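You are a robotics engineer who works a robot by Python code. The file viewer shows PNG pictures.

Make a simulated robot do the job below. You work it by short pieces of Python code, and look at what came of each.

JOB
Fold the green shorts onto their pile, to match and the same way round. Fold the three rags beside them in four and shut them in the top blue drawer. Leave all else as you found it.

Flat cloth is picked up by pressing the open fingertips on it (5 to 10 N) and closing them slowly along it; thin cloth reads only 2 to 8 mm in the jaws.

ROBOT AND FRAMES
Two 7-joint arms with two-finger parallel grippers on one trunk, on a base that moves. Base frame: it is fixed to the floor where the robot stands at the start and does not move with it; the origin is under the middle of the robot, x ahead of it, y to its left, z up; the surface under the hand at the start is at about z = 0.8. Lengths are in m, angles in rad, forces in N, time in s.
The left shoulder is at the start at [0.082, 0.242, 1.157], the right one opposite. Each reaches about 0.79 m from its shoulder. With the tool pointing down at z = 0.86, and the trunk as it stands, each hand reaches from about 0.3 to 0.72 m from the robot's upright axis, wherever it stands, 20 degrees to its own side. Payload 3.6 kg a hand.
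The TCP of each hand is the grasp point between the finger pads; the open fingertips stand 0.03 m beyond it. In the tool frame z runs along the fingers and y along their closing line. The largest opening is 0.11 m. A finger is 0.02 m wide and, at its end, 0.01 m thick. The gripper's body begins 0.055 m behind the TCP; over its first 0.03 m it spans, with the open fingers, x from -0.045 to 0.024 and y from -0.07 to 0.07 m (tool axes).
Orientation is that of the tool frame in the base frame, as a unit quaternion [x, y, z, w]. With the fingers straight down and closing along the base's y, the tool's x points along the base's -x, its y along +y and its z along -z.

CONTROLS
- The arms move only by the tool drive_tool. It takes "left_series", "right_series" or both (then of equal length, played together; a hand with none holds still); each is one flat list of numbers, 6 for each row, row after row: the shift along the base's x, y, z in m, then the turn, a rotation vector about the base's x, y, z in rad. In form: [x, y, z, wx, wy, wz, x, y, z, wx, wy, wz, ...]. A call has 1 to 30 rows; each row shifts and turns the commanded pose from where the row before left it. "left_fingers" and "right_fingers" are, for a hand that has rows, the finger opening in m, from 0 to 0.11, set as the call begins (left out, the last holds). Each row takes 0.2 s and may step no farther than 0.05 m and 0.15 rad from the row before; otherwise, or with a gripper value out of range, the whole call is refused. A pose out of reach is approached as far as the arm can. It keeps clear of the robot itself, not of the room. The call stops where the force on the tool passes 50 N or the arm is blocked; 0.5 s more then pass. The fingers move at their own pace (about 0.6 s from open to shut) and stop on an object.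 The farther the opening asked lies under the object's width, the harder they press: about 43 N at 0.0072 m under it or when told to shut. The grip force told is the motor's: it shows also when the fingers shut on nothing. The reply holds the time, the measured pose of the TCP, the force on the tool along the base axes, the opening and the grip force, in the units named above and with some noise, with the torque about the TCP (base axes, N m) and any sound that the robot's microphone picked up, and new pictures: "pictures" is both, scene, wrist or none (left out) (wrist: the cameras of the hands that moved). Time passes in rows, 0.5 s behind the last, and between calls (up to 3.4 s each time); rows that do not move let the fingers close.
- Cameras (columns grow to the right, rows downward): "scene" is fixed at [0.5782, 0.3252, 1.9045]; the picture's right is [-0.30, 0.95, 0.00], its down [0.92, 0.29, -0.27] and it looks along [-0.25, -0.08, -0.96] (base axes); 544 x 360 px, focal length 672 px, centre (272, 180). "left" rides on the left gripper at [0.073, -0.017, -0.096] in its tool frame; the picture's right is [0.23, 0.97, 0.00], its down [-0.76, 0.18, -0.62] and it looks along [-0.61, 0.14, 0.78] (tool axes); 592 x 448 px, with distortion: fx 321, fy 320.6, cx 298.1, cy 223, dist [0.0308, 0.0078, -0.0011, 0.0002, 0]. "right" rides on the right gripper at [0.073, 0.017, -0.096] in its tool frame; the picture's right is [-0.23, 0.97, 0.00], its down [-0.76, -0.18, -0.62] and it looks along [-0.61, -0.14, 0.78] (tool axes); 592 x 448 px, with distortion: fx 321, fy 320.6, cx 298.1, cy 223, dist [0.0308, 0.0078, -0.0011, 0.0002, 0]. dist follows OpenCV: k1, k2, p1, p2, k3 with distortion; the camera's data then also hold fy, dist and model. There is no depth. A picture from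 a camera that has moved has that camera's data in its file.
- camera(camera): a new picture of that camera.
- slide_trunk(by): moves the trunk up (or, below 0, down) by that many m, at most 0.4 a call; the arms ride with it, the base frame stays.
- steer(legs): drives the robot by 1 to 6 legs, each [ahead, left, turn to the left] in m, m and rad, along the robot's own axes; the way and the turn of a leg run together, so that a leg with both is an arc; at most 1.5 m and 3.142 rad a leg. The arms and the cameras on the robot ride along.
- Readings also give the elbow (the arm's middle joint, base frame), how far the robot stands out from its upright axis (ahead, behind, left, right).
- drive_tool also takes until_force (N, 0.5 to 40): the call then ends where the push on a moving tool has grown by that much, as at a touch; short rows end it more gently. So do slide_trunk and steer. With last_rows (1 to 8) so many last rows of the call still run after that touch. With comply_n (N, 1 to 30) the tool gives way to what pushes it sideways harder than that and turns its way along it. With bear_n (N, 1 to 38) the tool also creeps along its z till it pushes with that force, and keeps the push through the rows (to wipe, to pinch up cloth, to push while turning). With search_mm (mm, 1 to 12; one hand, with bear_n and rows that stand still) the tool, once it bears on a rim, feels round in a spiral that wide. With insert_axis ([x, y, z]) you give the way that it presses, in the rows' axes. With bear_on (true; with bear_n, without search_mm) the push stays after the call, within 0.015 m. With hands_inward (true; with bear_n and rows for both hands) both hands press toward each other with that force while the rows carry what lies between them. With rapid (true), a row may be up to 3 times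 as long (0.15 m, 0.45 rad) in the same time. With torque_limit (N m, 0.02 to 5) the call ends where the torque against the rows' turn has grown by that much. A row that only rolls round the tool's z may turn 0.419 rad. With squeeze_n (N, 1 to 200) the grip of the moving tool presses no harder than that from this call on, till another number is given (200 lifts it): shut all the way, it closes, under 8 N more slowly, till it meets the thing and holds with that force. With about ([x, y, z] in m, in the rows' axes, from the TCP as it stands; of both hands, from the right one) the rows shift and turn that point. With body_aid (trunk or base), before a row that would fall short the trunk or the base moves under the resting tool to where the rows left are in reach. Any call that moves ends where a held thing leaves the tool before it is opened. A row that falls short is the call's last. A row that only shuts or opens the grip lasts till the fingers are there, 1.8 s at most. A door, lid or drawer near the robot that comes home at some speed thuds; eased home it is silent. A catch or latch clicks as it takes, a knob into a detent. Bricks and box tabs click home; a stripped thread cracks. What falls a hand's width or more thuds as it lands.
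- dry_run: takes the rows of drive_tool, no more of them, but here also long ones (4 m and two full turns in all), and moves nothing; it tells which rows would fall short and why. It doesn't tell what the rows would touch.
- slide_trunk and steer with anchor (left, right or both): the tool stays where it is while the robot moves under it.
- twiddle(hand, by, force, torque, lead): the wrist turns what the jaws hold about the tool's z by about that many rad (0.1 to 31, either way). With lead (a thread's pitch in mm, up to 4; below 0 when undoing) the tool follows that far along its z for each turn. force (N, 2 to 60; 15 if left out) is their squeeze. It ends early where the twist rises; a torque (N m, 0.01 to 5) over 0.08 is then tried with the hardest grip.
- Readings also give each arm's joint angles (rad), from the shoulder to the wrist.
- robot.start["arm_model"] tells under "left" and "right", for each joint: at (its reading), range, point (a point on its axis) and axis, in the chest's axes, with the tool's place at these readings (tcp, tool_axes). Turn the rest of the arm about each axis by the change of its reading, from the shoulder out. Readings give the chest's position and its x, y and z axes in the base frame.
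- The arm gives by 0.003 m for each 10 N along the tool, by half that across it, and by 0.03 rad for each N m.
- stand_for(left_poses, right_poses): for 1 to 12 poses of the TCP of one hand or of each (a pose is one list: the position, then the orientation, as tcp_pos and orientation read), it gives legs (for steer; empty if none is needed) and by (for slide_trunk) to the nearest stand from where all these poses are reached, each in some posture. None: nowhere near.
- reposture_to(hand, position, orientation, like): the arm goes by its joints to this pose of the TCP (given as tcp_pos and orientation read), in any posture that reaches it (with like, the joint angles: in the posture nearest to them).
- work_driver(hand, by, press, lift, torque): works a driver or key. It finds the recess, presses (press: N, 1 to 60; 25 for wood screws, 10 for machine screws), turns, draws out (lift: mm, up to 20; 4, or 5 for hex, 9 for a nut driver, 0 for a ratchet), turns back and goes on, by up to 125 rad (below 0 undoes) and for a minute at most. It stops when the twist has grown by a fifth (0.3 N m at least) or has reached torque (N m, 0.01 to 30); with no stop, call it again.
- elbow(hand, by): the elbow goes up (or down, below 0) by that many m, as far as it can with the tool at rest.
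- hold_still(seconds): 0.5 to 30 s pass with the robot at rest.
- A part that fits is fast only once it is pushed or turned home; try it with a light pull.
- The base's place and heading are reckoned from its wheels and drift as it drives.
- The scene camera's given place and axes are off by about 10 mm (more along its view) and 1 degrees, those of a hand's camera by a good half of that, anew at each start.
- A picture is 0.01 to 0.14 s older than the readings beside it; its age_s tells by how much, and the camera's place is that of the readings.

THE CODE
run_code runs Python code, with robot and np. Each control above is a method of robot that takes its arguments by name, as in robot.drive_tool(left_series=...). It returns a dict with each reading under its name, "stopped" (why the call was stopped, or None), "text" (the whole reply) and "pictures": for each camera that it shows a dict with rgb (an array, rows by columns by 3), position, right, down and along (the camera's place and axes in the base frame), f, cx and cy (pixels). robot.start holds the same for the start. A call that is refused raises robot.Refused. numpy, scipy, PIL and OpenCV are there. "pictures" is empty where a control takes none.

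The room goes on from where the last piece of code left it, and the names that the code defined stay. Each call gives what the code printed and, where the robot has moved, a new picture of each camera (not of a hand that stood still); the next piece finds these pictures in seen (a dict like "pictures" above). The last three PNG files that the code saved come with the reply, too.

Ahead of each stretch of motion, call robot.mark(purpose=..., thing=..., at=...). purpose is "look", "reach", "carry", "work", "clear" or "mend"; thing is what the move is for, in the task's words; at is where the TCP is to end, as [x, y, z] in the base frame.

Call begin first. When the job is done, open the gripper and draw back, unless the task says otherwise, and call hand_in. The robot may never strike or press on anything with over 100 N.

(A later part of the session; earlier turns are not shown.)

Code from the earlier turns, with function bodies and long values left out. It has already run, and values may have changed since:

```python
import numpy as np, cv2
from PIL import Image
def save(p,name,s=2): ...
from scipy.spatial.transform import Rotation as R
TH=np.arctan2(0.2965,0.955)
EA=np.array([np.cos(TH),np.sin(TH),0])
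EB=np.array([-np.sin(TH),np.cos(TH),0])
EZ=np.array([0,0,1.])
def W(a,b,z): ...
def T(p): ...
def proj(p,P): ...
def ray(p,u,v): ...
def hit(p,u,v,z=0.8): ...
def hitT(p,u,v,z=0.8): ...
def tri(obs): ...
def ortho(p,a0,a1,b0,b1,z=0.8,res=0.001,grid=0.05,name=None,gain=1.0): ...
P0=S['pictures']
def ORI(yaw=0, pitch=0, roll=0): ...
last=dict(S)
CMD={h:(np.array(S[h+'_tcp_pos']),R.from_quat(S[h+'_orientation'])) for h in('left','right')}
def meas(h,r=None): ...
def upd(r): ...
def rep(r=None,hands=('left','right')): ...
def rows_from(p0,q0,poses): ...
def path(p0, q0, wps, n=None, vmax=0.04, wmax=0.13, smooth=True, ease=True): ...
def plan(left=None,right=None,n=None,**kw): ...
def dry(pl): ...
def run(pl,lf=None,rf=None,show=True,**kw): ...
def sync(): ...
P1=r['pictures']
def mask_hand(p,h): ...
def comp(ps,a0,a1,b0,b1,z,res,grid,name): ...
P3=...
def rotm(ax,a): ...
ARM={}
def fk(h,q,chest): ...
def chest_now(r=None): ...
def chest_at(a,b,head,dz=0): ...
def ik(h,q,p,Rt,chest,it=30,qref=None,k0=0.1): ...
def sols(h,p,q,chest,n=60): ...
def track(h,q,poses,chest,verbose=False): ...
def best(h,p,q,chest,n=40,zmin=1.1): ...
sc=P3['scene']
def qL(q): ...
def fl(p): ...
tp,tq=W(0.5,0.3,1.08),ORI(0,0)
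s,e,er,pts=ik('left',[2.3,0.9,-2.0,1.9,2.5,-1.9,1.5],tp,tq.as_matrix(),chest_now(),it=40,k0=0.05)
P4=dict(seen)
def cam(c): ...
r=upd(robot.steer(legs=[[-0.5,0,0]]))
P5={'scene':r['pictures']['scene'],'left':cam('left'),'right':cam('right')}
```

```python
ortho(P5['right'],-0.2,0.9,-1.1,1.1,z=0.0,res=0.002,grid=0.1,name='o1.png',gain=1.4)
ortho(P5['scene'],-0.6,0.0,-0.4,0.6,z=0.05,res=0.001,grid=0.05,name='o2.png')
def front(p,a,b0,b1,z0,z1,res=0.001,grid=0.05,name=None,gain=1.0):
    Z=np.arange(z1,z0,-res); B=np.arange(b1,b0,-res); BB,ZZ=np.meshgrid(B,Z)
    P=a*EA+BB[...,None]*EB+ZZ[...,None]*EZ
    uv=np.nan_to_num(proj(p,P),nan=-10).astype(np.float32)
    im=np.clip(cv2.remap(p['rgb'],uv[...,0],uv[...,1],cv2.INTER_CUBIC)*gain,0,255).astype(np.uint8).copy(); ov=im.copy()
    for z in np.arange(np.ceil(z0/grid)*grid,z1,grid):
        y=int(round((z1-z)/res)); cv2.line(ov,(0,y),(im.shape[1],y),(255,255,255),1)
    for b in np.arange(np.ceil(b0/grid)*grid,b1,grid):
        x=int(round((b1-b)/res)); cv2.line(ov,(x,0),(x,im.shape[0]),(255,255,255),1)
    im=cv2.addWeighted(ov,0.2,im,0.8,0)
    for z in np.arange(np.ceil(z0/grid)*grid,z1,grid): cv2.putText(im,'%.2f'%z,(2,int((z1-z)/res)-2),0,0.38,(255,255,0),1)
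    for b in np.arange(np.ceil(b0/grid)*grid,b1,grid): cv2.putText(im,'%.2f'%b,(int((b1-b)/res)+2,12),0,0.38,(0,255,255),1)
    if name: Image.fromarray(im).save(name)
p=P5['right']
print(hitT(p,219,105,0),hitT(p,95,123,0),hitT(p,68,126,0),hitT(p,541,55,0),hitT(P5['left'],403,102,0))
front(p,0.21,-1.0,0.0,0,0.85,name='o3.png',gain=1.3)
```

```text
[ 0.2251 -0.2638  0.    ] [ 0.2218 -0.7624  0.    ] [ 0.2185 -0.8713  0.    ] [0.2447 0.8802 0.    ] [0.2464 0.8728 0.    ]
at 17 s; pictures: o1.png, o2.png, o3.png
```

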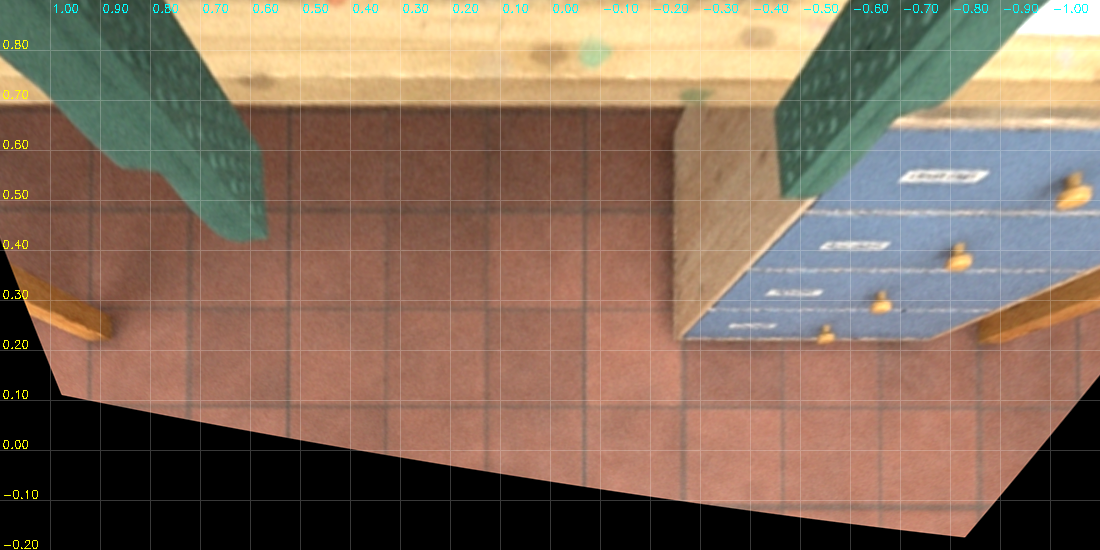

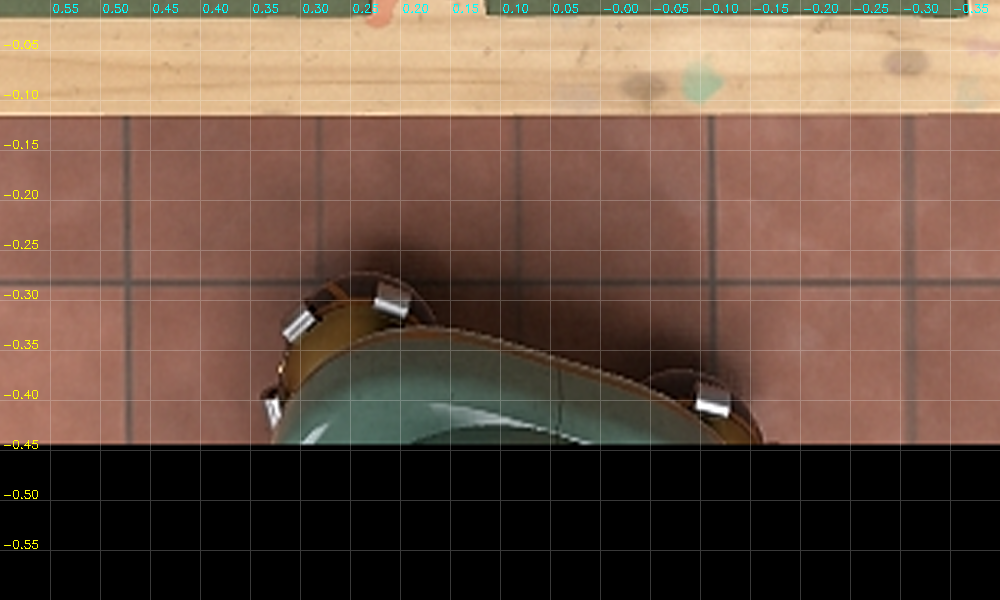

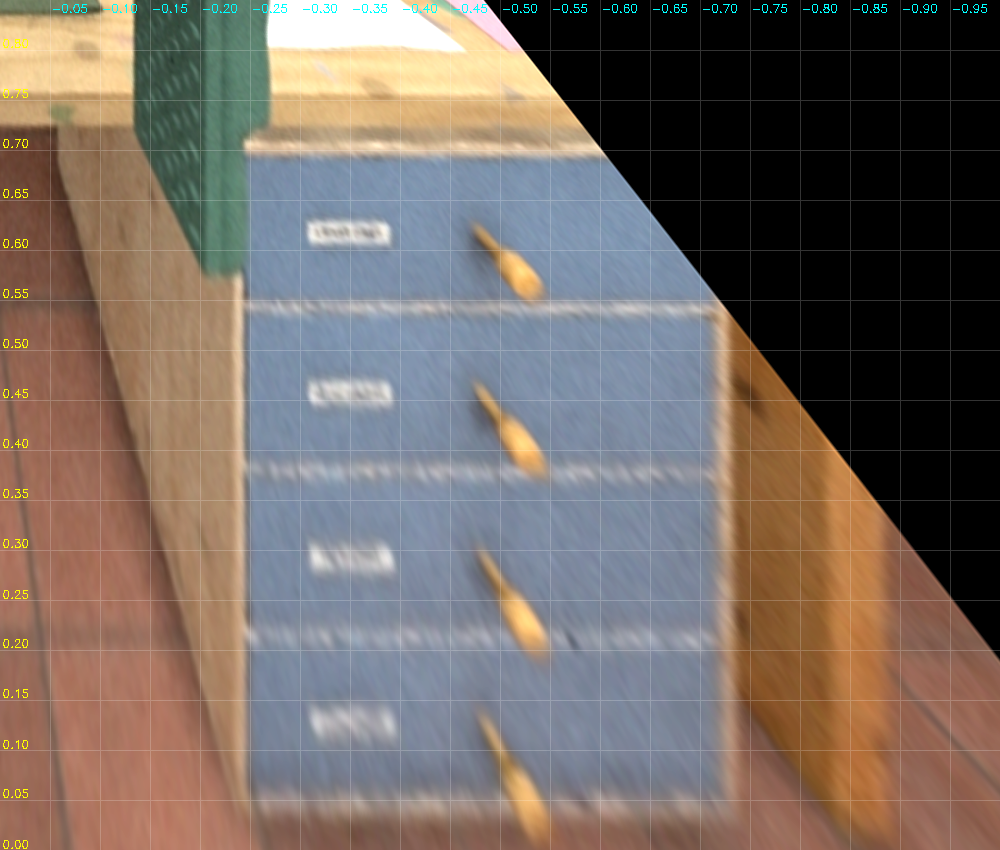

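```python
from scipy.optimize import least_squares
def hits(p,uv,z):
    uv=np.asarray(uv,float).reshape(-1,2)
    if 'dist' in p:
        K=np.array([[p['f'],0,p['cx']],[0,p['fy'],p['cy']],[0,0,1]]); xy=cv2.undistortPoints(uv[:,None],K,np.array(p['dist']))[:,0]
    else: xy=(uv-[p['cx'],p['cy']])/p['f']
    d=xy[:,:1]*p['right']+xy[:,1:]*p['down']+p['along']
    return p['position']+d*((z-p['position'][2])/d[:,2:])
def adj(p,x):
    M=np.array([p['right'],p['down'],p['along']]).T; M2=M@R.from_rotvec(x[3:6]).as_matrix(); q=dict(p)
    q['position']=p['position']+M@x[:3]; q['right'],q['down'],q['along']=M2.T; return q
def gray_ortho(p,h,box,z=0.8,res=0.001):
    q=mask_hand(p,h) if h!='scene' else p
    m=dict(p); m['rgb']=np.repeat(((q['rgb'].sum(-1)>0)*255).astype(np.uint8)[...,None],3,-1)
    im=ortho(p,*box,z=z,res=res,grid=0).astype(np.float32); mk=ortho(m,*box,z=z,res=res,grid=0)[...,0]>250
    g=np.log(im+10); g=cv2.GaussianBlur(g,(0,0),1.8)-cv2.GaussianBlur(g,(0,0),9)
    return g.astype(np.float32),mk
def match(pa,ha,pb,hb,box=(0.2,0.95,-0.95,0.97),z=0.8,srch=35,w=22,thr=0.8,excl=()):
    ga,ma=gray_ortho(pa,ha,box,z); gb,mb=gray_ortho(pb,hb,box,z)
    ma=cv2.erode(ma.astype(np.uint8),np.ones((2*w+9,2*w+9))); mb2=cv2.erode(mb.astype(np.uint8),np.ones((2*w+9,2*w+9)))
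    pts=cv2.goodFeaturesToTrack(ga.mean(-1)+ga[...,2]-ga[...,0],200,0.003,14,mask=(ma&mb2),blockSize=11)
    out=[]
    for x,y in ([] if pts is None else pts[:,0].astype(int)):
        a,b=box[1]-y*0.001,box[3]-x*0.001
        if any(e[0]<a<e[1] and e[2]<b<e[3] for e in excl): continue
        if y-w<0 or x-w<0 or y+w>=ga.shape[0] or x+w>=ga.shape[1]: continue
        y0,x0=max(0,y-w-srch),max(0,x-w-srch)
        c=cv2.matchTemplate(gb[y0:y+w+srch+1,x0:x+w+srch+1],ga[y-w:y+w+1,x-w:x+w+1],cv2.TM_CCOEFF_NORMED)
        _,mx,_,(i,j)=cv2.minMaxLoc(c)
        if mx<thr or i in(0,c.shape[1]-1) or j in(0,c.shape[0]-1): continue
        c2=c.copy(); c2[max(0,j-7):j+8,max(0,i-7):i+8]=-1
        if c2.max()>mx-0.06: continue
        di=0.5*(c[j,i-1]-c[j,i+1])/(c[j,i-1]-2*mx+c[j,i+1]); dj=0.5*(c[j-1,i]-c[j+1,i])/(c[j-1,i]-2*mx+c[j+1,i])
        xb,yb=x0+i+w+di,y0+j+w+dj
        if not mb2[int(yb),int(xb)]: continue
        out.append((proj(pa,W(a,b,z)),proj(pb,W(box[1]-yb*0.001,box[3]-xb*0.001,z))))
    return np.array(out).reshape(-1,2,2)
V=[(P5['scene'],'scene'),(P0['left'],'left'),(P1['left'],'left'),(P4['left'],'left'),(P0['right'],'right'),(P1['right'],'right'),(P3['right'],'right')]
EX=[(0.27,0.63,0.49,0.88),(0.61,0.83,-0.52,-0.23),(0.68,0.81,-0.05,0.41),(0.0,0.225,-2,2)]
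MT=[]
for i in range(len(V)):
    for j in range(i+1,len(V)):
        m=match(*V[i],*V[j],excl=EX)
        if len(m): MT.append((i,j,m)); print(i,j,len(m),np.round(np.median(T(hits(V[j][0],m[:,1],0.8)-hits(V[i][0],m[:,0],0.8)),0),4))
# fingertip pictures for the tool check
im=np.hstack([P5['left']['rgb'][120:240,100:200],P5['left']['rgb'][170:290,385:485],P5['right']['rgb'][160:280,140:240],P5['right']['rgb'][100:220,415:515]])
def tipproj(p,h,r,w):
    pos,q=meas(h,r); return [proj(p,pos+q.apply([x,s*(w/2+t),0.03])) for s in(-1,1) for x in(0.01,-0.01) for t in(0,0.01)]
big=cv2.resize(im,None,fx=4,fy=4,interpolation=cv2.INTER_CUBIC)
for h,offs in(('left',[(100,120,0),(385,170,100)]),('right',[(140,160,200),(415,100,300)])):
    tp=tipproj(P5[h],h,last,0.11); print(h,np.round(tp,1).tolist())
    for k,uv in enumerate(tp):
        o=offs[k//4]; cv2.circle(big,(int((uv[0]-o[0]+o[2]+.5)*4),int((uv[1]-o[1]+.5)*4)),3,(255,0,0),-1)
Image.fromarray(big).save('o1.png')
```

```text
0 1 7 [0.0157 0.0238 0.    ]
0 2 34 [0.0138 0.0268 0.    ]
0 3 16 [0.0091 0.0204 0.    ]
0 4 21 [-0.0033  0.0321  0.    ]
0 5 1 [ 0.0129 -0.0081  0.    ]
0 6 22 [-0.0048  0.0333  0.    ]
1 2 7 [-0.0002  0.0006  0.    ]
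1 3 11 [-0.0065 -0.0048  0.    ]
1 6 2 [-0.0138  0.0107  0.    ]
2 3 51 [-0.01   -0.0065  0.    ]
4 5 7 [ 0.005  -0.0219  0.    ]
4 6 49 [-0.0014  0.0002  0.    ]
5 6 23 [-0.0074  0.017   0.    ]
left [[173.9, 127.0], [147.8, 121.2], [174.4, 169.6], [150.7, 164.9], [423.1, 180.5], [443.4, 184.7], [404.1, 214.7], [422.9, 218.4]]
right [[171.9, 184.1], [151.5, 188.3], [191.1, 218.2], [172.2, 221.8], [422.3, 130.8], [448.6, 125.1], [421.8, 173.4], [445.7, 168.7]]
at 17 s; pictures: o1.png
```

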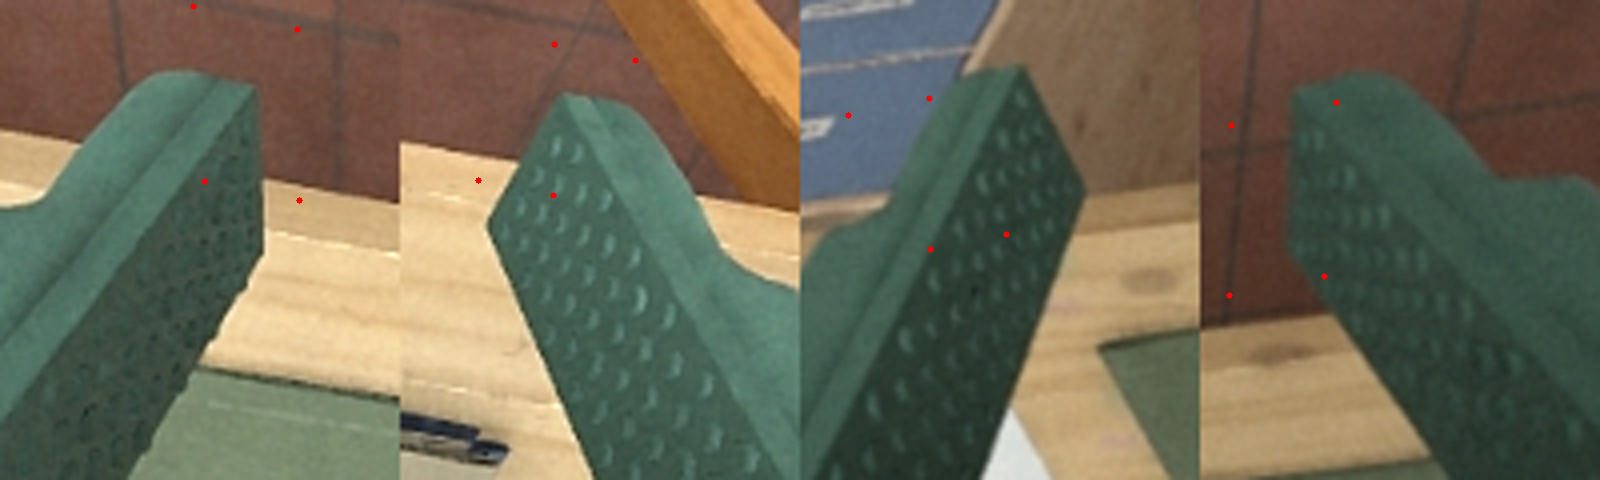

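```python
TIP={'left':[((0.01,-0.055,0.03),(163.3,141)),((-0.01,-0.055,0.03),(165.5,183.3)),((0.01,0.055,0.03),(425.5,193)),((-0.01,0.055,0.03),(406.3,226))],
     'right':[((0.01,-0.055,0.03),(196,175.8)),((-0.01,-0.055,0.03),(211.3,207.8)),((0.01,0.055,0.03),(437.8,123.5)),((-0.01,0.055,0.03),(436.5,161.5))]}
POSE5={h:meas(h) for h in('left','right')}
def unpack(x): return {'scene':x[0:6],'left':x[6:12],'right':x[12:18]},x[18],x[19:].reshape(-1,6)
def resid(x,det=False):
    c,z,pv=unpack(x); Vs=[adj(adj(p,c[h]),pv[k]) for k,(p,h) in enumerate(V)]; out=[]
    for i,j,m in MT:
        d=(hits(Vs[i],m[:,0],z)-hits(Vs[j],m[:,1],z))[:,:2]; out.append(d.ravel()/0.0012)
        if det: print(i,j,len(m),np.round(np.median(np.linalg.norm(d,axis=1)),4))
    for h in TIP:
        p=adj(P5[h],c[h]); pos,q=POSE5[h]
        for X,uv in TIP[h]:
            e=proj(p,pos+q.apply(X))-uv; out.append(e/2.0)
            if det: print(h,e.round(1))
    out.append(c['scene']/[0.01,0.01,0.02,0.017,0.017,0.017]*0.7)
    for h in('left','right'): out.append(c[h]/[0.006,0.006,0.008,0.011,0.011,0.011]*0.7)
    out.append((pv/[0.0025,0.0025,0.0025,0.004,0.004,0.004]).ravel()); out.append([(z-0.8)/0.02])
    return np.concatenate(out)
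x0=np.zeros(19+6*len(V)); x0[18]=0.8
sol=least_squares(resid,x0,loss='soft_l1',f_scale=1.5,x_scale=0.005)
CAL,ZT,pv=unpack(sol.x); print({k:v.round(4) for k,v in CAL.items()},ZT); print(pv.round(4)); _=resid(sol.x,True)
def C(p,h): return adj(p,CAL[h])
comp([C(P5['scene'],'scene')]+[mask_hand(C(p,h),h) for p,h in((P4['left'],'left'),(P1['left'],'left'),(P3['right'],'right'),(P1['right'],'right'))],0.15,0.98,-0.3,1.0,ZT,0.001,0.05,'o1.png')
```

```text
{'scene': array([ 0.0064, -0.0027,  0.0063, -0.0067,  0.0141,  0.013 ]), 'left': array([ 0.0007, -0.0068,  0.0064, -0.0019,  0.0027,  0.0119]), 'right': array([-0.0081,  0.0041, -0.0069, -0.0076, -0.0052,  0.0102])} 0.7985982044772968
[[ 0.0002 -0.0001  0.0001 -0.0002  0.0004  0.0003]
 [-0.0019 -0.0026  0.0004  0.0004  0.0004 -0.0029]
 [ 0.     -0.001   0.0013  0.0027 -0.0006  0.0016]
 [-0.0019  0.0004 -0.0013 -0.0023 -0.001   0.002 ]
 [ 0.0006  0.0022 -0.0004 -0.      0.0026  0.0005]
 [ 0.0014 -0.0011 -0.0029  0.0057 -0.0002  0.0031]
 [ 0.0008 -0.0011 -0.0008 -0.0051 -0.0015 -0.0013]]
0 1 7 0.001
0 2 34 0.0005
0 3 16 0.0008
0 4 21 0.0015
0 5 1 0.0326
0 6 22 0.0009
1 2 7 0.0007
1 3 11 0.0003
1 6 2 0.0004
2 3 51 0.0006
4 5 7 0.0004
4 6 49 0.0004
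5 6 23 0.0003
left [ 0.4 -0.3]
left [0.  0.9]
left [ 0.5 -0.8]
left [-0.1  0.9]
right [-0.   0.1]
right [1.7 1.1]
right [-1.1 -2.2]
right [-1.2  1.2]
at 17 s; pictures: o1.png
```

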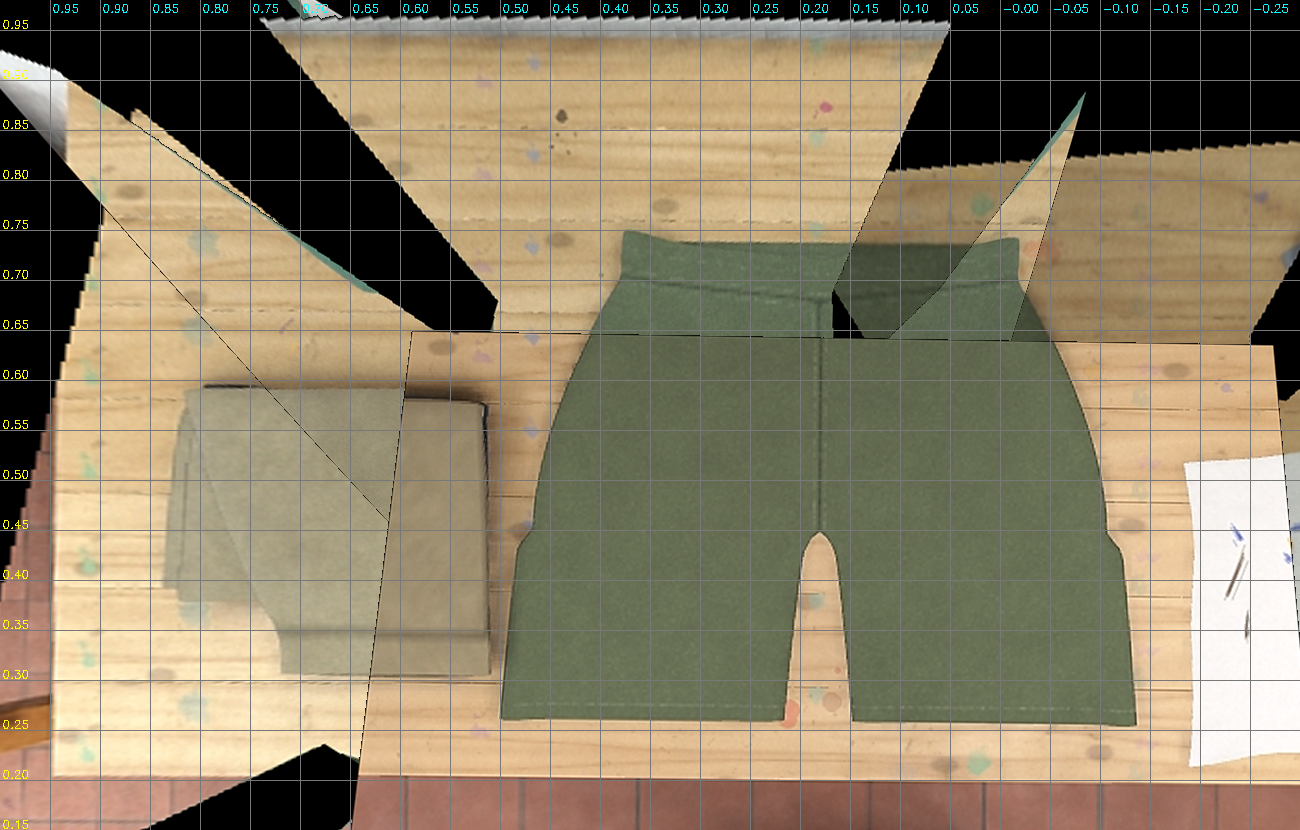

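```python
def zoom(p,x0,x1,y0,y1,s,name,flip=False,gain=1.0,gamma=1.0):
    im=p['rgb'][y0:y1,x0:x1]
    if flip: im=im[::-1,::-1]
    im=cv2.resize(np.ascontiguousarray(im),None,fx=s,fy=s,interpolation=cv2.INTER_CUBIC)
    im=np.clip(255*((im/255.*gain)**gamma),0,255).astype(np.uint8); Image.fromarray(im).save(name)
zoom(P4['left'],0,360,130,270,4,'o1.png',True,1.4)
zoom(P5['left'],260,460,220,350,7,'o2.png',True,1.0)
zoom(P0['left'],90,430,250,350,4,'o3.png',True,1.4)
```

```text
at 17 s; pictures: o1.png, o2.png, o3.png
```

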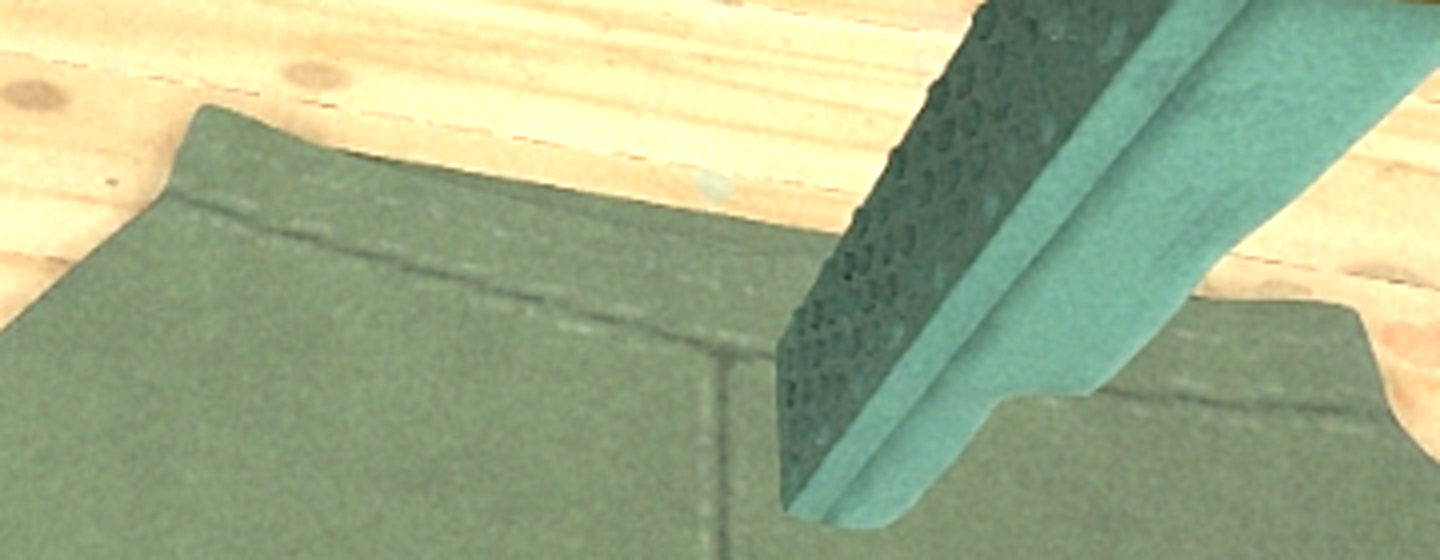

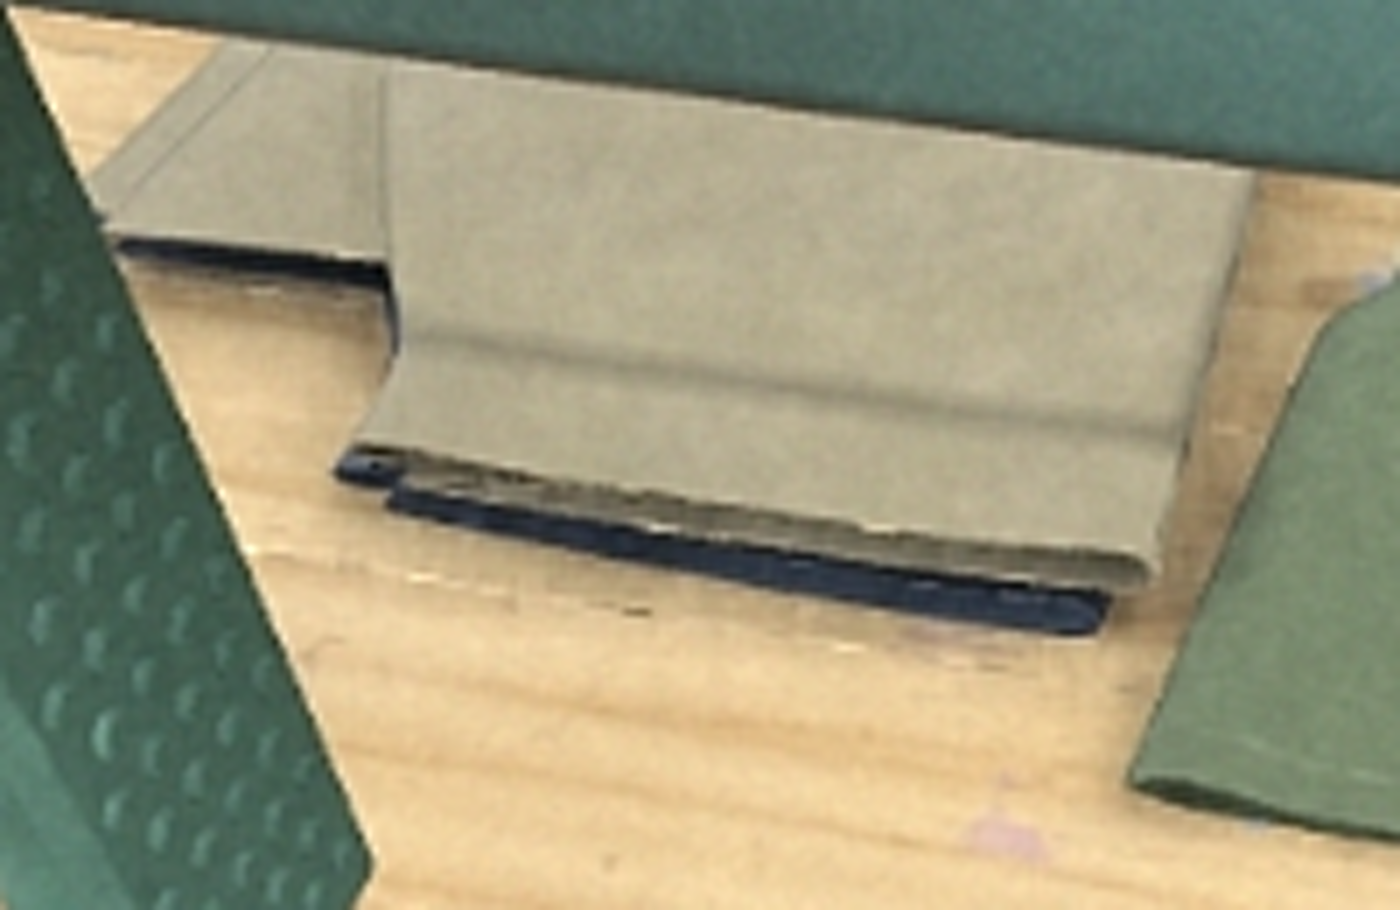

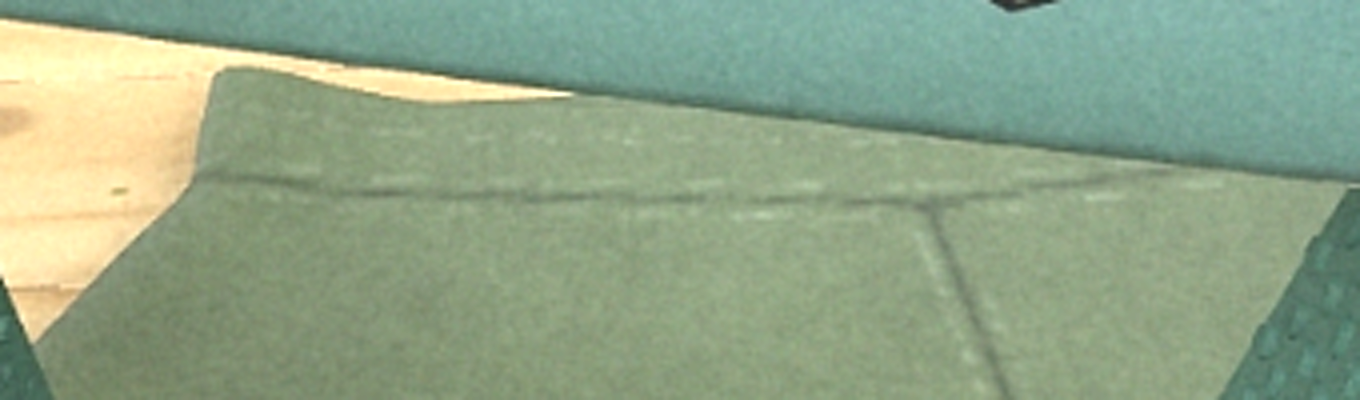

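```python
def B2W(x,y,z,r=None):
    bx,by,bh=(r or last)['robot x, y, heading']; return np.array([bx+x*np.cos(bh)-y*np.sin(bh),by+x*np.sin(bh)+y*np.cos(bh),z])
def ORIB(yaw,pitch=0,roll=0): return ORI(yaw+np.degrees(last['robot x, y, heading'][2]-TH),pitch,roll)
import re
for z in(0.83,0.95,1.1):
  for bear in(-40,-10,15,35):
    c,s=np.cos(np.radians(bear)),np.sin(np.radians(bear))
    rs=np.arange(0.46,0.14,-0.02)
    poses=[(B2W(r_*c,r_*s,z),ORIB(-45)) for r_ in rs]
    a=robot.dry_run(right_series=rows_from(*CMD['right'],poses),left_series=rows_from(*CMD['left'],[(B2W(0.55,0.5,1.0),ORIB(0))]*len(poses)))
    m=re.search(r'right hand would fall short: row (\d+)[^(]*\(([^;]*)',a['text'])
    print(z,bear,(round(rs[int(m.group(1))-1],2),m.group(2)) if m else a['text'][:150])
```

```text
0.83 -40 (np.float64(0.34), 'row 7: joint 4 at its end (1 is at the shoulder)')
0.83 -10 (np.float64(0.24), "row 12: the arm would meet the robot's body")
0.83 15 (np.float64(0.24), "row 12: the arm would meet the robot's body")
0.83 35 (np.float64(0.46), 'row 1: joint 2 at its end (1 is at the shoulder)')
0.95 -40 (np.float64(0.4), 'row 4: joint 4 at its end (1 is at the shoulder)')
0.95 -10 (np.float64(0.26), "row 11: the arm would meet the robot's body")
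0.95 15 (np.float64(0.26), "row 11: the arm would meet the robot's body")
0.95 35 (np.float64(0.46), 'row 1: joint 2 at its end (1 is at the shoulder)')
1.1 -40 (np.float64(0.36), 'row 6: joint 4 at its end (1 is at the shoulder)')
1.1 -10 (np.float64(0.24), "row 12: the arm would meet the robot's body")
1.1 15 (np.float64(0.26), "row 11: the arm would meet the robot's body")
1.1 35 (np.float64(0.46), 'row 1: joint 2 at its end (1 is at the shoulder)')
at 17 s; pictures: scene
```

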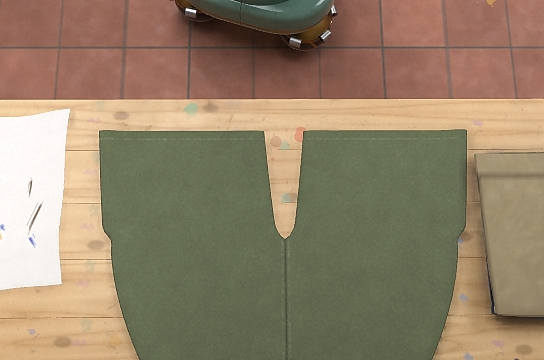

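```python
def segd(p1,q1,p2,q2):
    t=np.linspace(0,1,8)[:,None]; A=p1+(q1-p1)*t; Bq=p2+(q2-p2)*t
    return np.sqrt(((A[:,None]-Bq[None])**2).sum(-1)).min()
def caps(h,q,chest):
    p,Rm,pts,_=fk(h,q,chest); s=-1 if h=='left' else 1
    f=lambda v:p+Rm@np.array(v)
    return [(pts[1],pts[3],0.06),(pts[3],pts[5],0.052),(pts[5],f([0,0,-0.1]),0.05),(f([-0.01,-0.04,-0.08]),f([-0.01,0.04,-0.08]),0.037),(f([0.075,s*0.017,-0.1]),f([0.03,s*0.01,-0.13]),0.025),(f([0,0,-0.05]),f([0,0,0.02]),0.018)]
def clear(ql,qr,chest):
    cl,cr=caps('left',ql,chest),caps('right',qr,chest)
    d=min(segd(a[0],a[1],b[0],b[1])-a[2]-b[2] for a in cl for b in cr)
    t0=chest[0]+chest[1]@[-0.0,0,-0.35]; t1=chest[0]+chest[1]@[-0.02,0,0.1]
    db=min(segd(a[0],a[1],t0,t1)-a[2]-0.14 for a in cl[1:]+cr[1:])
    return d,db
def margin(h,q): r=ARM[h]['rng']; return np.minimum(q-r[:,0],r[:,1]-q).min()
CB=0.181; ZP=ZT+0.03
HEM=(0.315,0.298); WST=(0.695,0.183)
def foldposes(th_h,th_w,yr,yl,tilt=40):
    out={}
    for h,(a,rad),th,y in(('right',HEM,th_h,yr),('left',WST,th_w,yl)):
        t=np.radians(th); tl=tilt*max(0,(th-60)/120)
        out[h]=(W(a,CB-rad*np.cos(t),ZP+0.93*rad*np.sin(t)+0.01*th/180),ORI(y,-np.sign(y)*tl))
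    return out
def evalfold(b0,h0,b1,h1,yr=90,yl=-80,qr0=(2.0,-0.1,-2.2,1.7,2.1,-1.0,-0.5),verb=False,a0=0.0,a1=0.0):
    c0,c1=chest_at(a0,b0,h0),chest_at(a1,b1,h1); dh=np.radians(h1-h0)
    # shift of each grip by the base leg
    th={}
    for h,(a,rad) in(('right',HEM),('left',WST)):
        d=(b1-b0)+a*np.sin(dh); th[h]=np.degrees(np.arccos(np.clip(d/2/rad,-1,1)))
    q={'left':np.array([1.8,0.8,-2.1,1.0,2.1,-1.5,0.2]),'right':np.array(qr0)}; worst=[]
    for ch,ths in((c0,(0,0)),(c0,(th['right']/2,th['left']/2)),(c0,(th['right'],th['left'])),(c1,(180-th['right'],180-th['left'])),(c1,(180-th['right']/2,180-th['left']/2)),(c1,(180,180))):
        fp=foldposes(*ths,yr,yl); es=[]
        for h in q:
            q[h],e,er,pts=ik(h,q[h],fp[h][0],fp[h][1].as_matrix(),ch,it=22); es.append(e+0.2*er)
        d,db=clear(q['left'],q['right'],ch)
        worst.append((max(es),d,db,margin('left',q['left']),margin('right',q['right'])))
        if verb: print(np.round(ths),q['left'].round(2),q['right'].round(2),np.round(worst[-1],3))
    w=np.array(worst); return np.round([w[:,0].max(),*w[:,1:].min(0),th['right'],th['left']],3)
for b0,h0,b1,h1 in[(0.03,-25,0.42,-35),(0.08,-30,0.48,-38),(0.1,-35,0.52,-42),(0.1,-30,0.55,-45),(0.12,-35,0.58,-48),(0.05,-25,0.52,-40)]:
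    print((b0,h0,b1,h1),evalfold(b0,h0,b1,h1),evalfold(b0,h0,b1,h1,yr=-90,qr0=(1.8,0,-2,1.6,-1.9,1.3,-1.1)))
```

```text
(0.03, -25, 0.42, -35) [1.7900e-01 7.0000e-02 3.4000e-02 7.1100e-01 3.0000e-02 5.5765e+01
 4.2622e+01] [1.9700e-01 5.6000e-02 4.4000e-02 7.1100e-01 3.0000e-02 5.5765e+01
 4.2622e+01]
(0.08, -30, 0.48, -38) [1.3600e-01 6.5000e-02 4.1000e-02 7.4300e-01 3.0000e-02 5.3303e+01
 3.4043e+01] [1.5600e-01 6.4000e-02 4.7000e-02 7.4300e-01 3.0000e-02 5.3303e+01
 3.4043e+01]
(0.1, -35, 0.52, -42) [1.1600e-01 6.6000e-02 4.3000e-02 7.7900e-01 3.0000e-02 5.0187e+01
 2.3634e+01] [1.3900e-01 6.7000e-02 5.1000e-02 7.7900e-01 3.0000e-02 5.0187e+01
 2.3634e+01]
(0.1, -30, 0.55, -45) [1.0200e-01 6.6000e-02 4.5000e-02 6.3000e-01 3.0000e-02 5.1812e+01
 4.2436e+01] [1.2600e-01 6.7000e-02 5.9000e-02 6.3000e-01 3.0000e-02 5.1812e+01
 4.2436e+01]
(0.12, -35, 0.58, -48) [8.8000e-02 7.0000e-02 4.7000e-02 7.4500e-01 3.0000e-02 4.9238e+01
 3.3935e+01] [1.1500e-01 7.1000e-02 6.2000e-02 7.4500e-01 3.0000e-02 4.9238e+01
 3.3935e+01]
(0.05, -25, 0.52, -40) [1.0900e-01 6.4000e-02 4.9000e-02 6.4700e-01 3.0000e-02 4.9323e+01
 3.7563e+01] [1.2900e-01 6.4000e-02 5.2000e-02 6.4700e-01 3.0000e-02 4.9323e+01
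 3.7563e+01]
at 17 s; pictures: none, as the robot has not moved
```

```python
np.set_printoptions(suppress=True,linewidth=170)
evalfold(0.1,-30,0.55,-45,verb=True)
print()
evalfold(0.1,-30,0.7,-55,verb=True)
```

```text
[0 0] [ 1.56  0.35 -1.74  0.66  2.1  -1.54 -0.1 ] [ 1.91  0.14 -2.22  1.93  1.81 -1.09 -0.05] [0.    0.24  0.149 0.63  0.351]
[26. 21.] [ 1.64  0.47 -1.63  0.87  2.09 -1.71  0.05] [ 2.1   0.18 -1.95  2.02  2.15 -1.35  0.02] [0.    0.22  0.116 0.771 0.496]
[52. 42.] [ 1.7   0.61 -1.57  1.05  2.14 -1.87  0.16] [ 2.22  0.   -1.69  1.88  2.47 -1.59  0.18] [0.    0.16  0.069 0.718 0.393]
[128. 138.] [ 1.56  0.84 -1.37  1.23  1.93 -1.36  0.13] [ 2.27 -0.26 -1.72  1.65  2.52 -1.97  0.12] [0.    0.123 0.065 0.935 0.141]
[154. 159.] [ 1.36  0.98 -1.3   1.36  1.84 -1.08 -0.02] [ 1.6  -0.37 -1.59  1.7   2.52 -2.83  0.93] [0.064 0.066 0.058 1.025 0.03 ]
[180 180] [ 1.16  1.   -1.23  1.33  1.82 -0.8  -0.26] [ 1.14 -0.37 -1.78  1.55  1.97 -2.83  0.78] [0.102 0.108 0.045 1.043 0.03 ]

[0 0] [ 1.56  0.35 -1.74  0.66  2.1  -1.54 -0.1 ] [ 1.91  0.14 -2.22  1.93  1.81 -1.09 -0.05] [0.    0.24  0.149 0.63  0.351]
[19. 17.] [ 1.61  0.44 -1.63  0.83  2.07 -1.68  0.03] [ 2.03  0.2  -2.    2.02  2.05 -1.33  0.01] [0.    0.229 0.129 0.79  0.498]
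[38. 33.] [ 1.66  0.54 -1.56  0.97  2.1  -1.82  0.13] [ 2.14  0.12 -1.8   1.98  2.31 -1.51  0.11] [0.    0.2   0.092 0.76  0.524]
[142. 147.] [ 1.53  0.74 -1.35  0.97  1.86 -1.24  0.09] [ 2.11 -0.26 -1.81  1.57  2.25 -1.95 -0.12] [0.    0.128 0.102 0.939 0.139]
[161. 163.] [ 1.38  0.85 -1.3   1.1   1.78 -1.02  0.01] [ 1.5  -0.37 -1.62  1.52  2.23 -2.83  0.53] [0.002 0.083 0.091 1.069 0.03 ]
[180 180] [ 1.22  0.86 -1.24  1.09  1.74 -0.8  -0.15] [ 1.16 -0.37 -1.71  1.42  1.79 -2.83  0.43] [0.02  0.108 0.074 1.058 0.03 ]
at 17 s; pictures: none, as the robot has not moved
```

```python
for x in(0.62,0.66,0.70,0.74,0.78,0.85):
    a=robot.stand_for(left_poses=[fl(B2W(x,0.2,0.83))+qL(ORIB(0))],right_poses=[fl(B2W(x,-0.2,0.83))+qL(ORIB(0))])
    print(x,{k:v for k,v in a.items() if k not in('pictures',)})
for x in(0.66,0.70,0.74,0.78):
    print(x,robot.dry_run(left_series=rows_from(*CMD['left'],[(B2W(x,0.24,0.83),ORIB(0))]))['text'])
```

```text
0.62 {'stopped': None, 'text': 'legs: []\nby: -0.2', 'legs': [], 'by': -0.2}
0.66 {'stopped': None, 'text': 'legs: [[0.075, 0.0, 0.0]]\nby: -0.1', 'legs': [[0.075, 0.0, 0.0]], 'by': -0.1}
0.7 {'stopped': None, 'text': 'legs: [[0.075, 0.0, 0.0]]\nby: -0.2', 'legs': [[0.075, 0.0, 0.0]], 'by': -0.2}
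0.74 {'stopped': None, 'text': 'legs: [[0.15, 0.0, 0.0]]\nby: -0.1', 'legs': [[0.15, 0.0, 0.0]], 'by': -0.1}
0.78 {'stopped': None, 'text': 'legs: [[0.15, 0.0, 0.0]]\nby: -0.2', 'legs': [[0.15, 0.0, 0.0]], 'by': -0.2}
0.85 {'stopped': None, 'text': 'legs: [[0.225, 0.0, 0.0]]\nby: -0.2', 'legs': [[0.225, 0.0, 0.0]], 'by': -0.2}
0.66 every row is in reach
0.7 left hand would fall short: row 1 (row 1: the arm is stretched; short by 0.038 m and 0.017 rad; the last pose is in reach with the trunk moved by -0.15 m; with body_aid the robot looks for a place from which the rows are in reach)
0.74 left hand would fall short: row 1 (row 1: the arm is stretched; short by 0.086 m and 0.052 rad; the last pose is in reach with the trunk moved by -0.15 m; with body_aid the robot looks for a place from which the rows are in reach)
0.78 left hand would fall short: row 1 (row 1: the arm is stretched; short by 0.131 m and 0.07 rad; the last pose is in reach with the trunk moved by -0.25 m; with body_aid the robot looks for a place from which the rows are in reach)
at 17 s; pictures: scene
```

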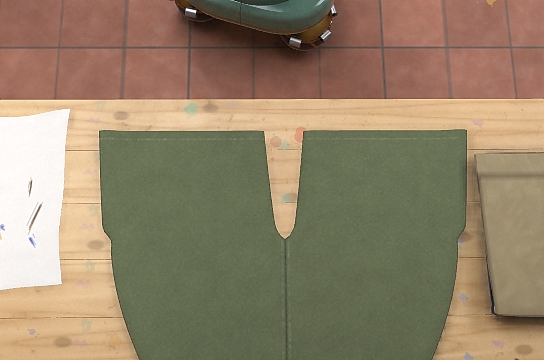

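```python
def baseT(r=None):
    bx,by,bh=(r or last)['robot x, y, heading']; t=T(np.array([bx,by,0])); return t[0],t[1],np.degrees(bh-TH)
def leg(frm,to):
    h=np.radians(frm[2]); th=np.radians(to[2]-frm[2]); d=np.array([to[0]-frm[0],to[1]-frm[1]])
    d=np.array([[np.cos(h),np.sin(h)],[-np.sin(h),np.cos(h)]])@d
    if abs(th)>1e-4: d=np.linalg.solve(np.array([[np.sin(th),-(1-np.cos(th))],[1-np.cos(th),np.sin(th)]])/th,d)
    return [float(d[0]),float(d[1]),float(th)]
def go(*stands,**kw):
    frm=baseT(); legs=[]
    for s in stands: legs.append(leg(frm,s)); frm=s
    r=upd(robot.steer(legs=legs,**kw)); sync(); print('legs',np.round(legs,3).tolist(),'base',np.round(baseT(),3)); rep(r); return r
robot.mark(purpose="reach",thing="the right side of the green shorts",at=fl(W(0.315,-0.117,0.83)))
r=go((-0.005,0.11,-31))
```

```text
legs [[0.449, 0.161, -0.227]] base [  0.005   0.104 -32.03 ]
t 22.7 stopped None base [-0.0262, 0.1006, -0.258] trunk [-0.277, 0.486]
  left T [0.563  0.2681 1.0797] ypr [-14.6  -0.1   0. ] F [ 0.2 -0.3 -0.1] w 0.11 g 0.1 J [ 2.21  1.47 -1.71  1.97  2.63 -2.36  1.71] elb [0.41 0.5  1.19]
  right T [ 0.3944 -0.0593  1.1505] ypr [-9.6 -0.2  0.2] F [-0.2 -0.3  0.3] w 0.11 g 0.1 J [ 2.24  0.   -1.58  1.42 -1.73  2.   -2.76] elb [ 0.19 -0.26  1.31]
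at 23 s; pictures: scene, right, left
```

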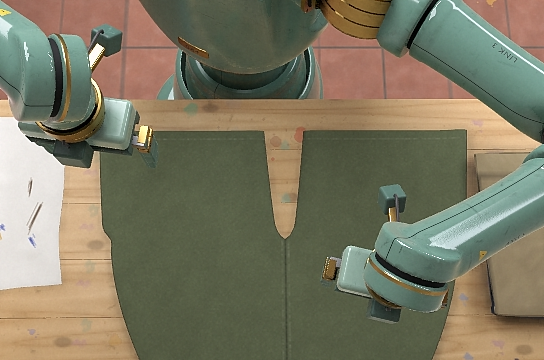

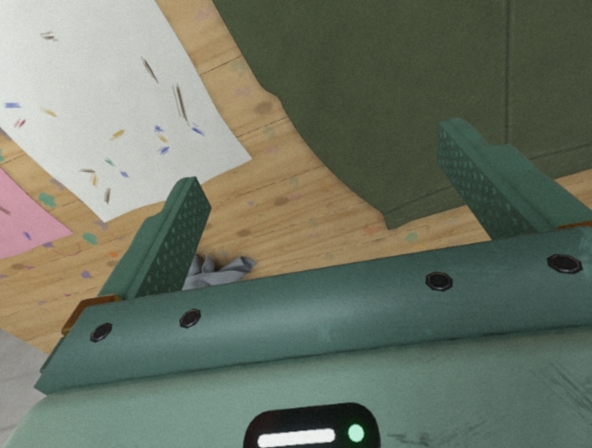

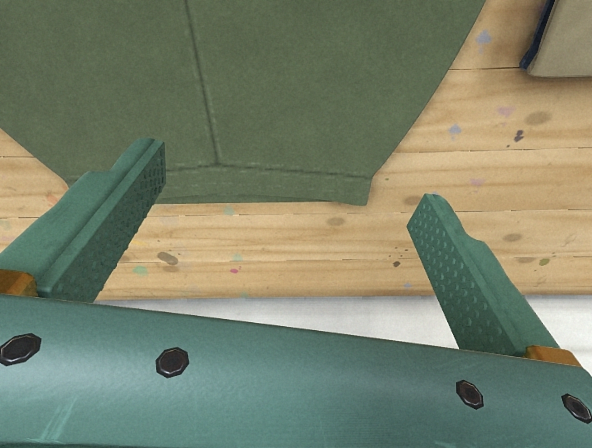

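```python
REF=[(adj(adj(p,CAL[h]),pv[k]),h) for k,(p,h) in enumerate(V)]
DR=np.zeros(3)   # x,y,theta: true = Rz(theta)*told + (x,y)
def RD(d=None): d=DR if d is None else d; return R.from_euler('z',d[2])
def o2t(p,d=None): d=DR if d is None else d; return RD(d).apply(p)+[d[0],d[1],0]
def t2o(p): return RD().inv().apply(np.asarray(p)-[DR[0],DR[1],0])
def meas(h,r=None):
    r=r or last; return o2t(np.array(r[h+'_tcp_pos'])),RD()*R.from_quat(r[h+'_orientation'])
def chest_now(r=None):
    r=r or last; return o2t(np.array(r['chest position'])),RD().as_matrix()@np.array(r['chest axes']).T
def baseT(r=None):
    bx,by,bh=(r or last)['robot x, y, heading']; t=T(o2t(np.array([bx,by,0]))); return t[0],t[1],np.degrees(bh+DR[2]-TH)
def rows_from(p0,q0,poses):
    out=[]; Ri=RD().inv()
    for p,q in poses:
        out+=list(Ri.apply(p-p0))+list(Ri.apply((q*q0.inv()).as_rotvec())); p0,q0=p,q
    return [float(x) for x in out]
def C(p,h,d=None):
    q=adj(p,CAL[h])
    if h!='scene':
        q['position']=o2t(q['position'],d)
        for k in('right','down','along'): q[k]=RD(d).apply(q[k])
    return q
def CC(pics): return {h:C(p,h) for h,p in pics.items()}
def mark(purpose,thing,at): robot.mark(purpose=purpose,thing=thing,at=fl(t2o(at)))
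def repost(h,p,q,like):
    r=upd(robot.reposture_to(hand=h,position=fl(t2o(p)),orientation=qL(RD().inv()*q),like=fl(like))); sync(); rep(r,(h,)); return r
def locate(pics,excl=None,apply=True,srch=30,refs=None,thr=0.8):
    global DR
    excl=EX if excl is None else excl; obs=[]
    for h,p in pics.items():
        if h=='scene': continue
        pc=C(p,h)
        for rp,rh in (refs or REF):
            m=match(pc,h,rp,rh,z=ZT,excl=excl,srch=srch,thr=thr)
            if len(m): obs.append((h,hits(pc,m[:,0],ZT)[:,:2],hits(rp,m[:,1],ZT)[:,:2]))
    if not obs: print('no match'); return
    A=np.vstack([o[1] for o in obs]); Bm=np.vstack([o[2] for o in obs]); c0=A.mean(0)
    def f(x):
        c,s=np.cos(x[2]),np.sin(x[2]); return np.r_[(((A-c0)@np.array([[c,s],[-s,c]])+c0+x[:2])-Bm).ravel()/0.002,x[2]/0.01]
    x=least_squares(f,np.r_[np.median(Bm-A,0),0],loss='cauchy').x; e=np.linalg.norm(f(x)[:-1].reshape(-1,2),axis=1)*0.002
    print('n',len(A),'inl',(e<0.004).sum(),'shift',T(np.r_[x[:2],0]).round(4),'deg',round(np.degrees(x[2]),2),'at',T(np.r_[c0,0]).round(2))
    for h in set(o[0] for o in obs):
        d=np.vstack([o[2]-o[1] for o in obs if o[0]==h]); print('  ',h,len(d),T(np.r_[np.median(d,0),0]).round(4))
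    if apply:
        c,s=np.cos(x[2]),np.sin(x[2]); Rm=np.array([[c,-s],[s,c]])
        DR=np.r_[Rm@(DR[:2]-c0)+c0+x[:2],DR[2]+x[2]]; sync(); print('DR',DR.round(4),'base',np.round(baseT(),3))
raw6=dict(seen); locate(raw6); P6=CC(raw6)
REF+= [(P6['left'],'left'),(P6['right'],'right')]
ortho(P6['right'],0.3,0.85,-0.6,0.3,z=ZT,name='o1.png',gain=1.3)
ortho(P6['left'],0.5,0.85,-0.1,0.7,z=ZT,name='o2.png',gain=1.1)
```

```text
n 333 inl 327 shift [0.0054 0.0132 0.    ] deg 1.05 at [ 0.56 -0.13  0.  ]
   right 250 [0.0069 0.0129 0.    ]
   left 83 [-0.0045  0.0147  0.    ]
DR [0.0021 0.0038 0.0183] base [  0.006   0.107 -30.98 ]
at 23 s; pictures: o1.png, o2.png
```

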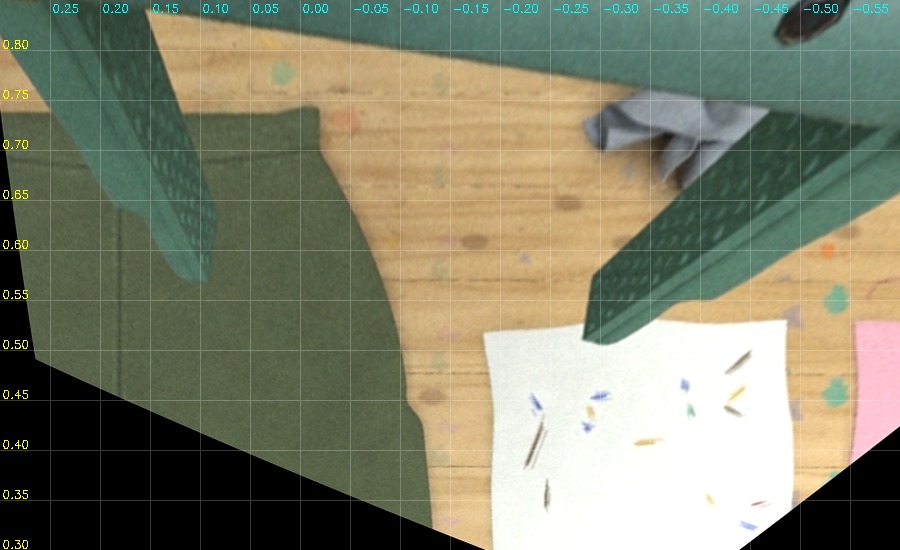

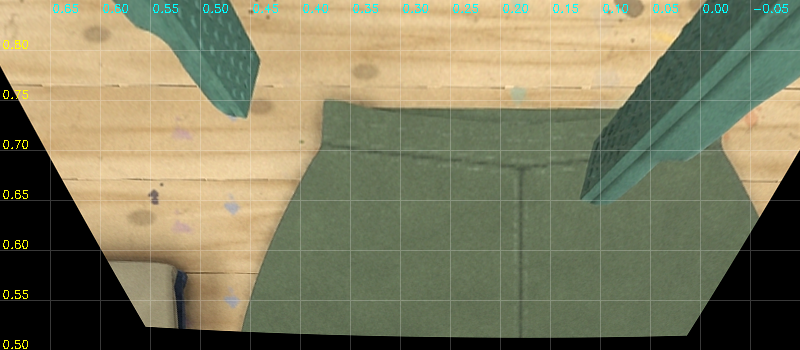

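```python
tp,tq=W(0.318,-0.115,0.93),ORI(88,0)
s,e,er,pts=ik('right',[1.95,0.14,-2.2,1.95,1.85,-1.1,-0.05],tp,tq.as_matrix(),chest_now(),it=30,k0=0.03); print(s.round(2),e,er,T(pts[3]).round(2))
mark("reach","the hem corner of the green shorts",W(0.318,-0.115,0.83))
try:
    repost('right',tp,tq,s)
    pl=plan(left=[(W(0.69,0.0,0.91),ORI(-75,0)),(W(0.695,-0.003,0.86),ORI(-75,0))],right=[(W(0.318,-0.115,0.86),tq)])
    r=dry(pl)
except robot.Refused as ex: print('refused',ex)
```

```text
[ 2.09  0.23 -2.06  2.01  2.09 -1.26 -0.07] 2.498001805406602e-16 5.737178574768177e-16 [ 0.18 -0.33  1.25]
t 27.3 stopped None base [-0.0262, 0.1006, -0.258] trunk [-0.277, 0.486]
  right T [ 0.3189 -0.1154  0.9293] ypr [88.   0.2  0.1] F [ 0.2 -0.3  0.4] w 0.11 g 0.0 J [ 2.08  0.23 -2.05  2.01  2.09 -1.28 -0.06] elb [ 0.17 -0.34  1.25]
every row is in reach
at 27 s; pictures: scene, right
```

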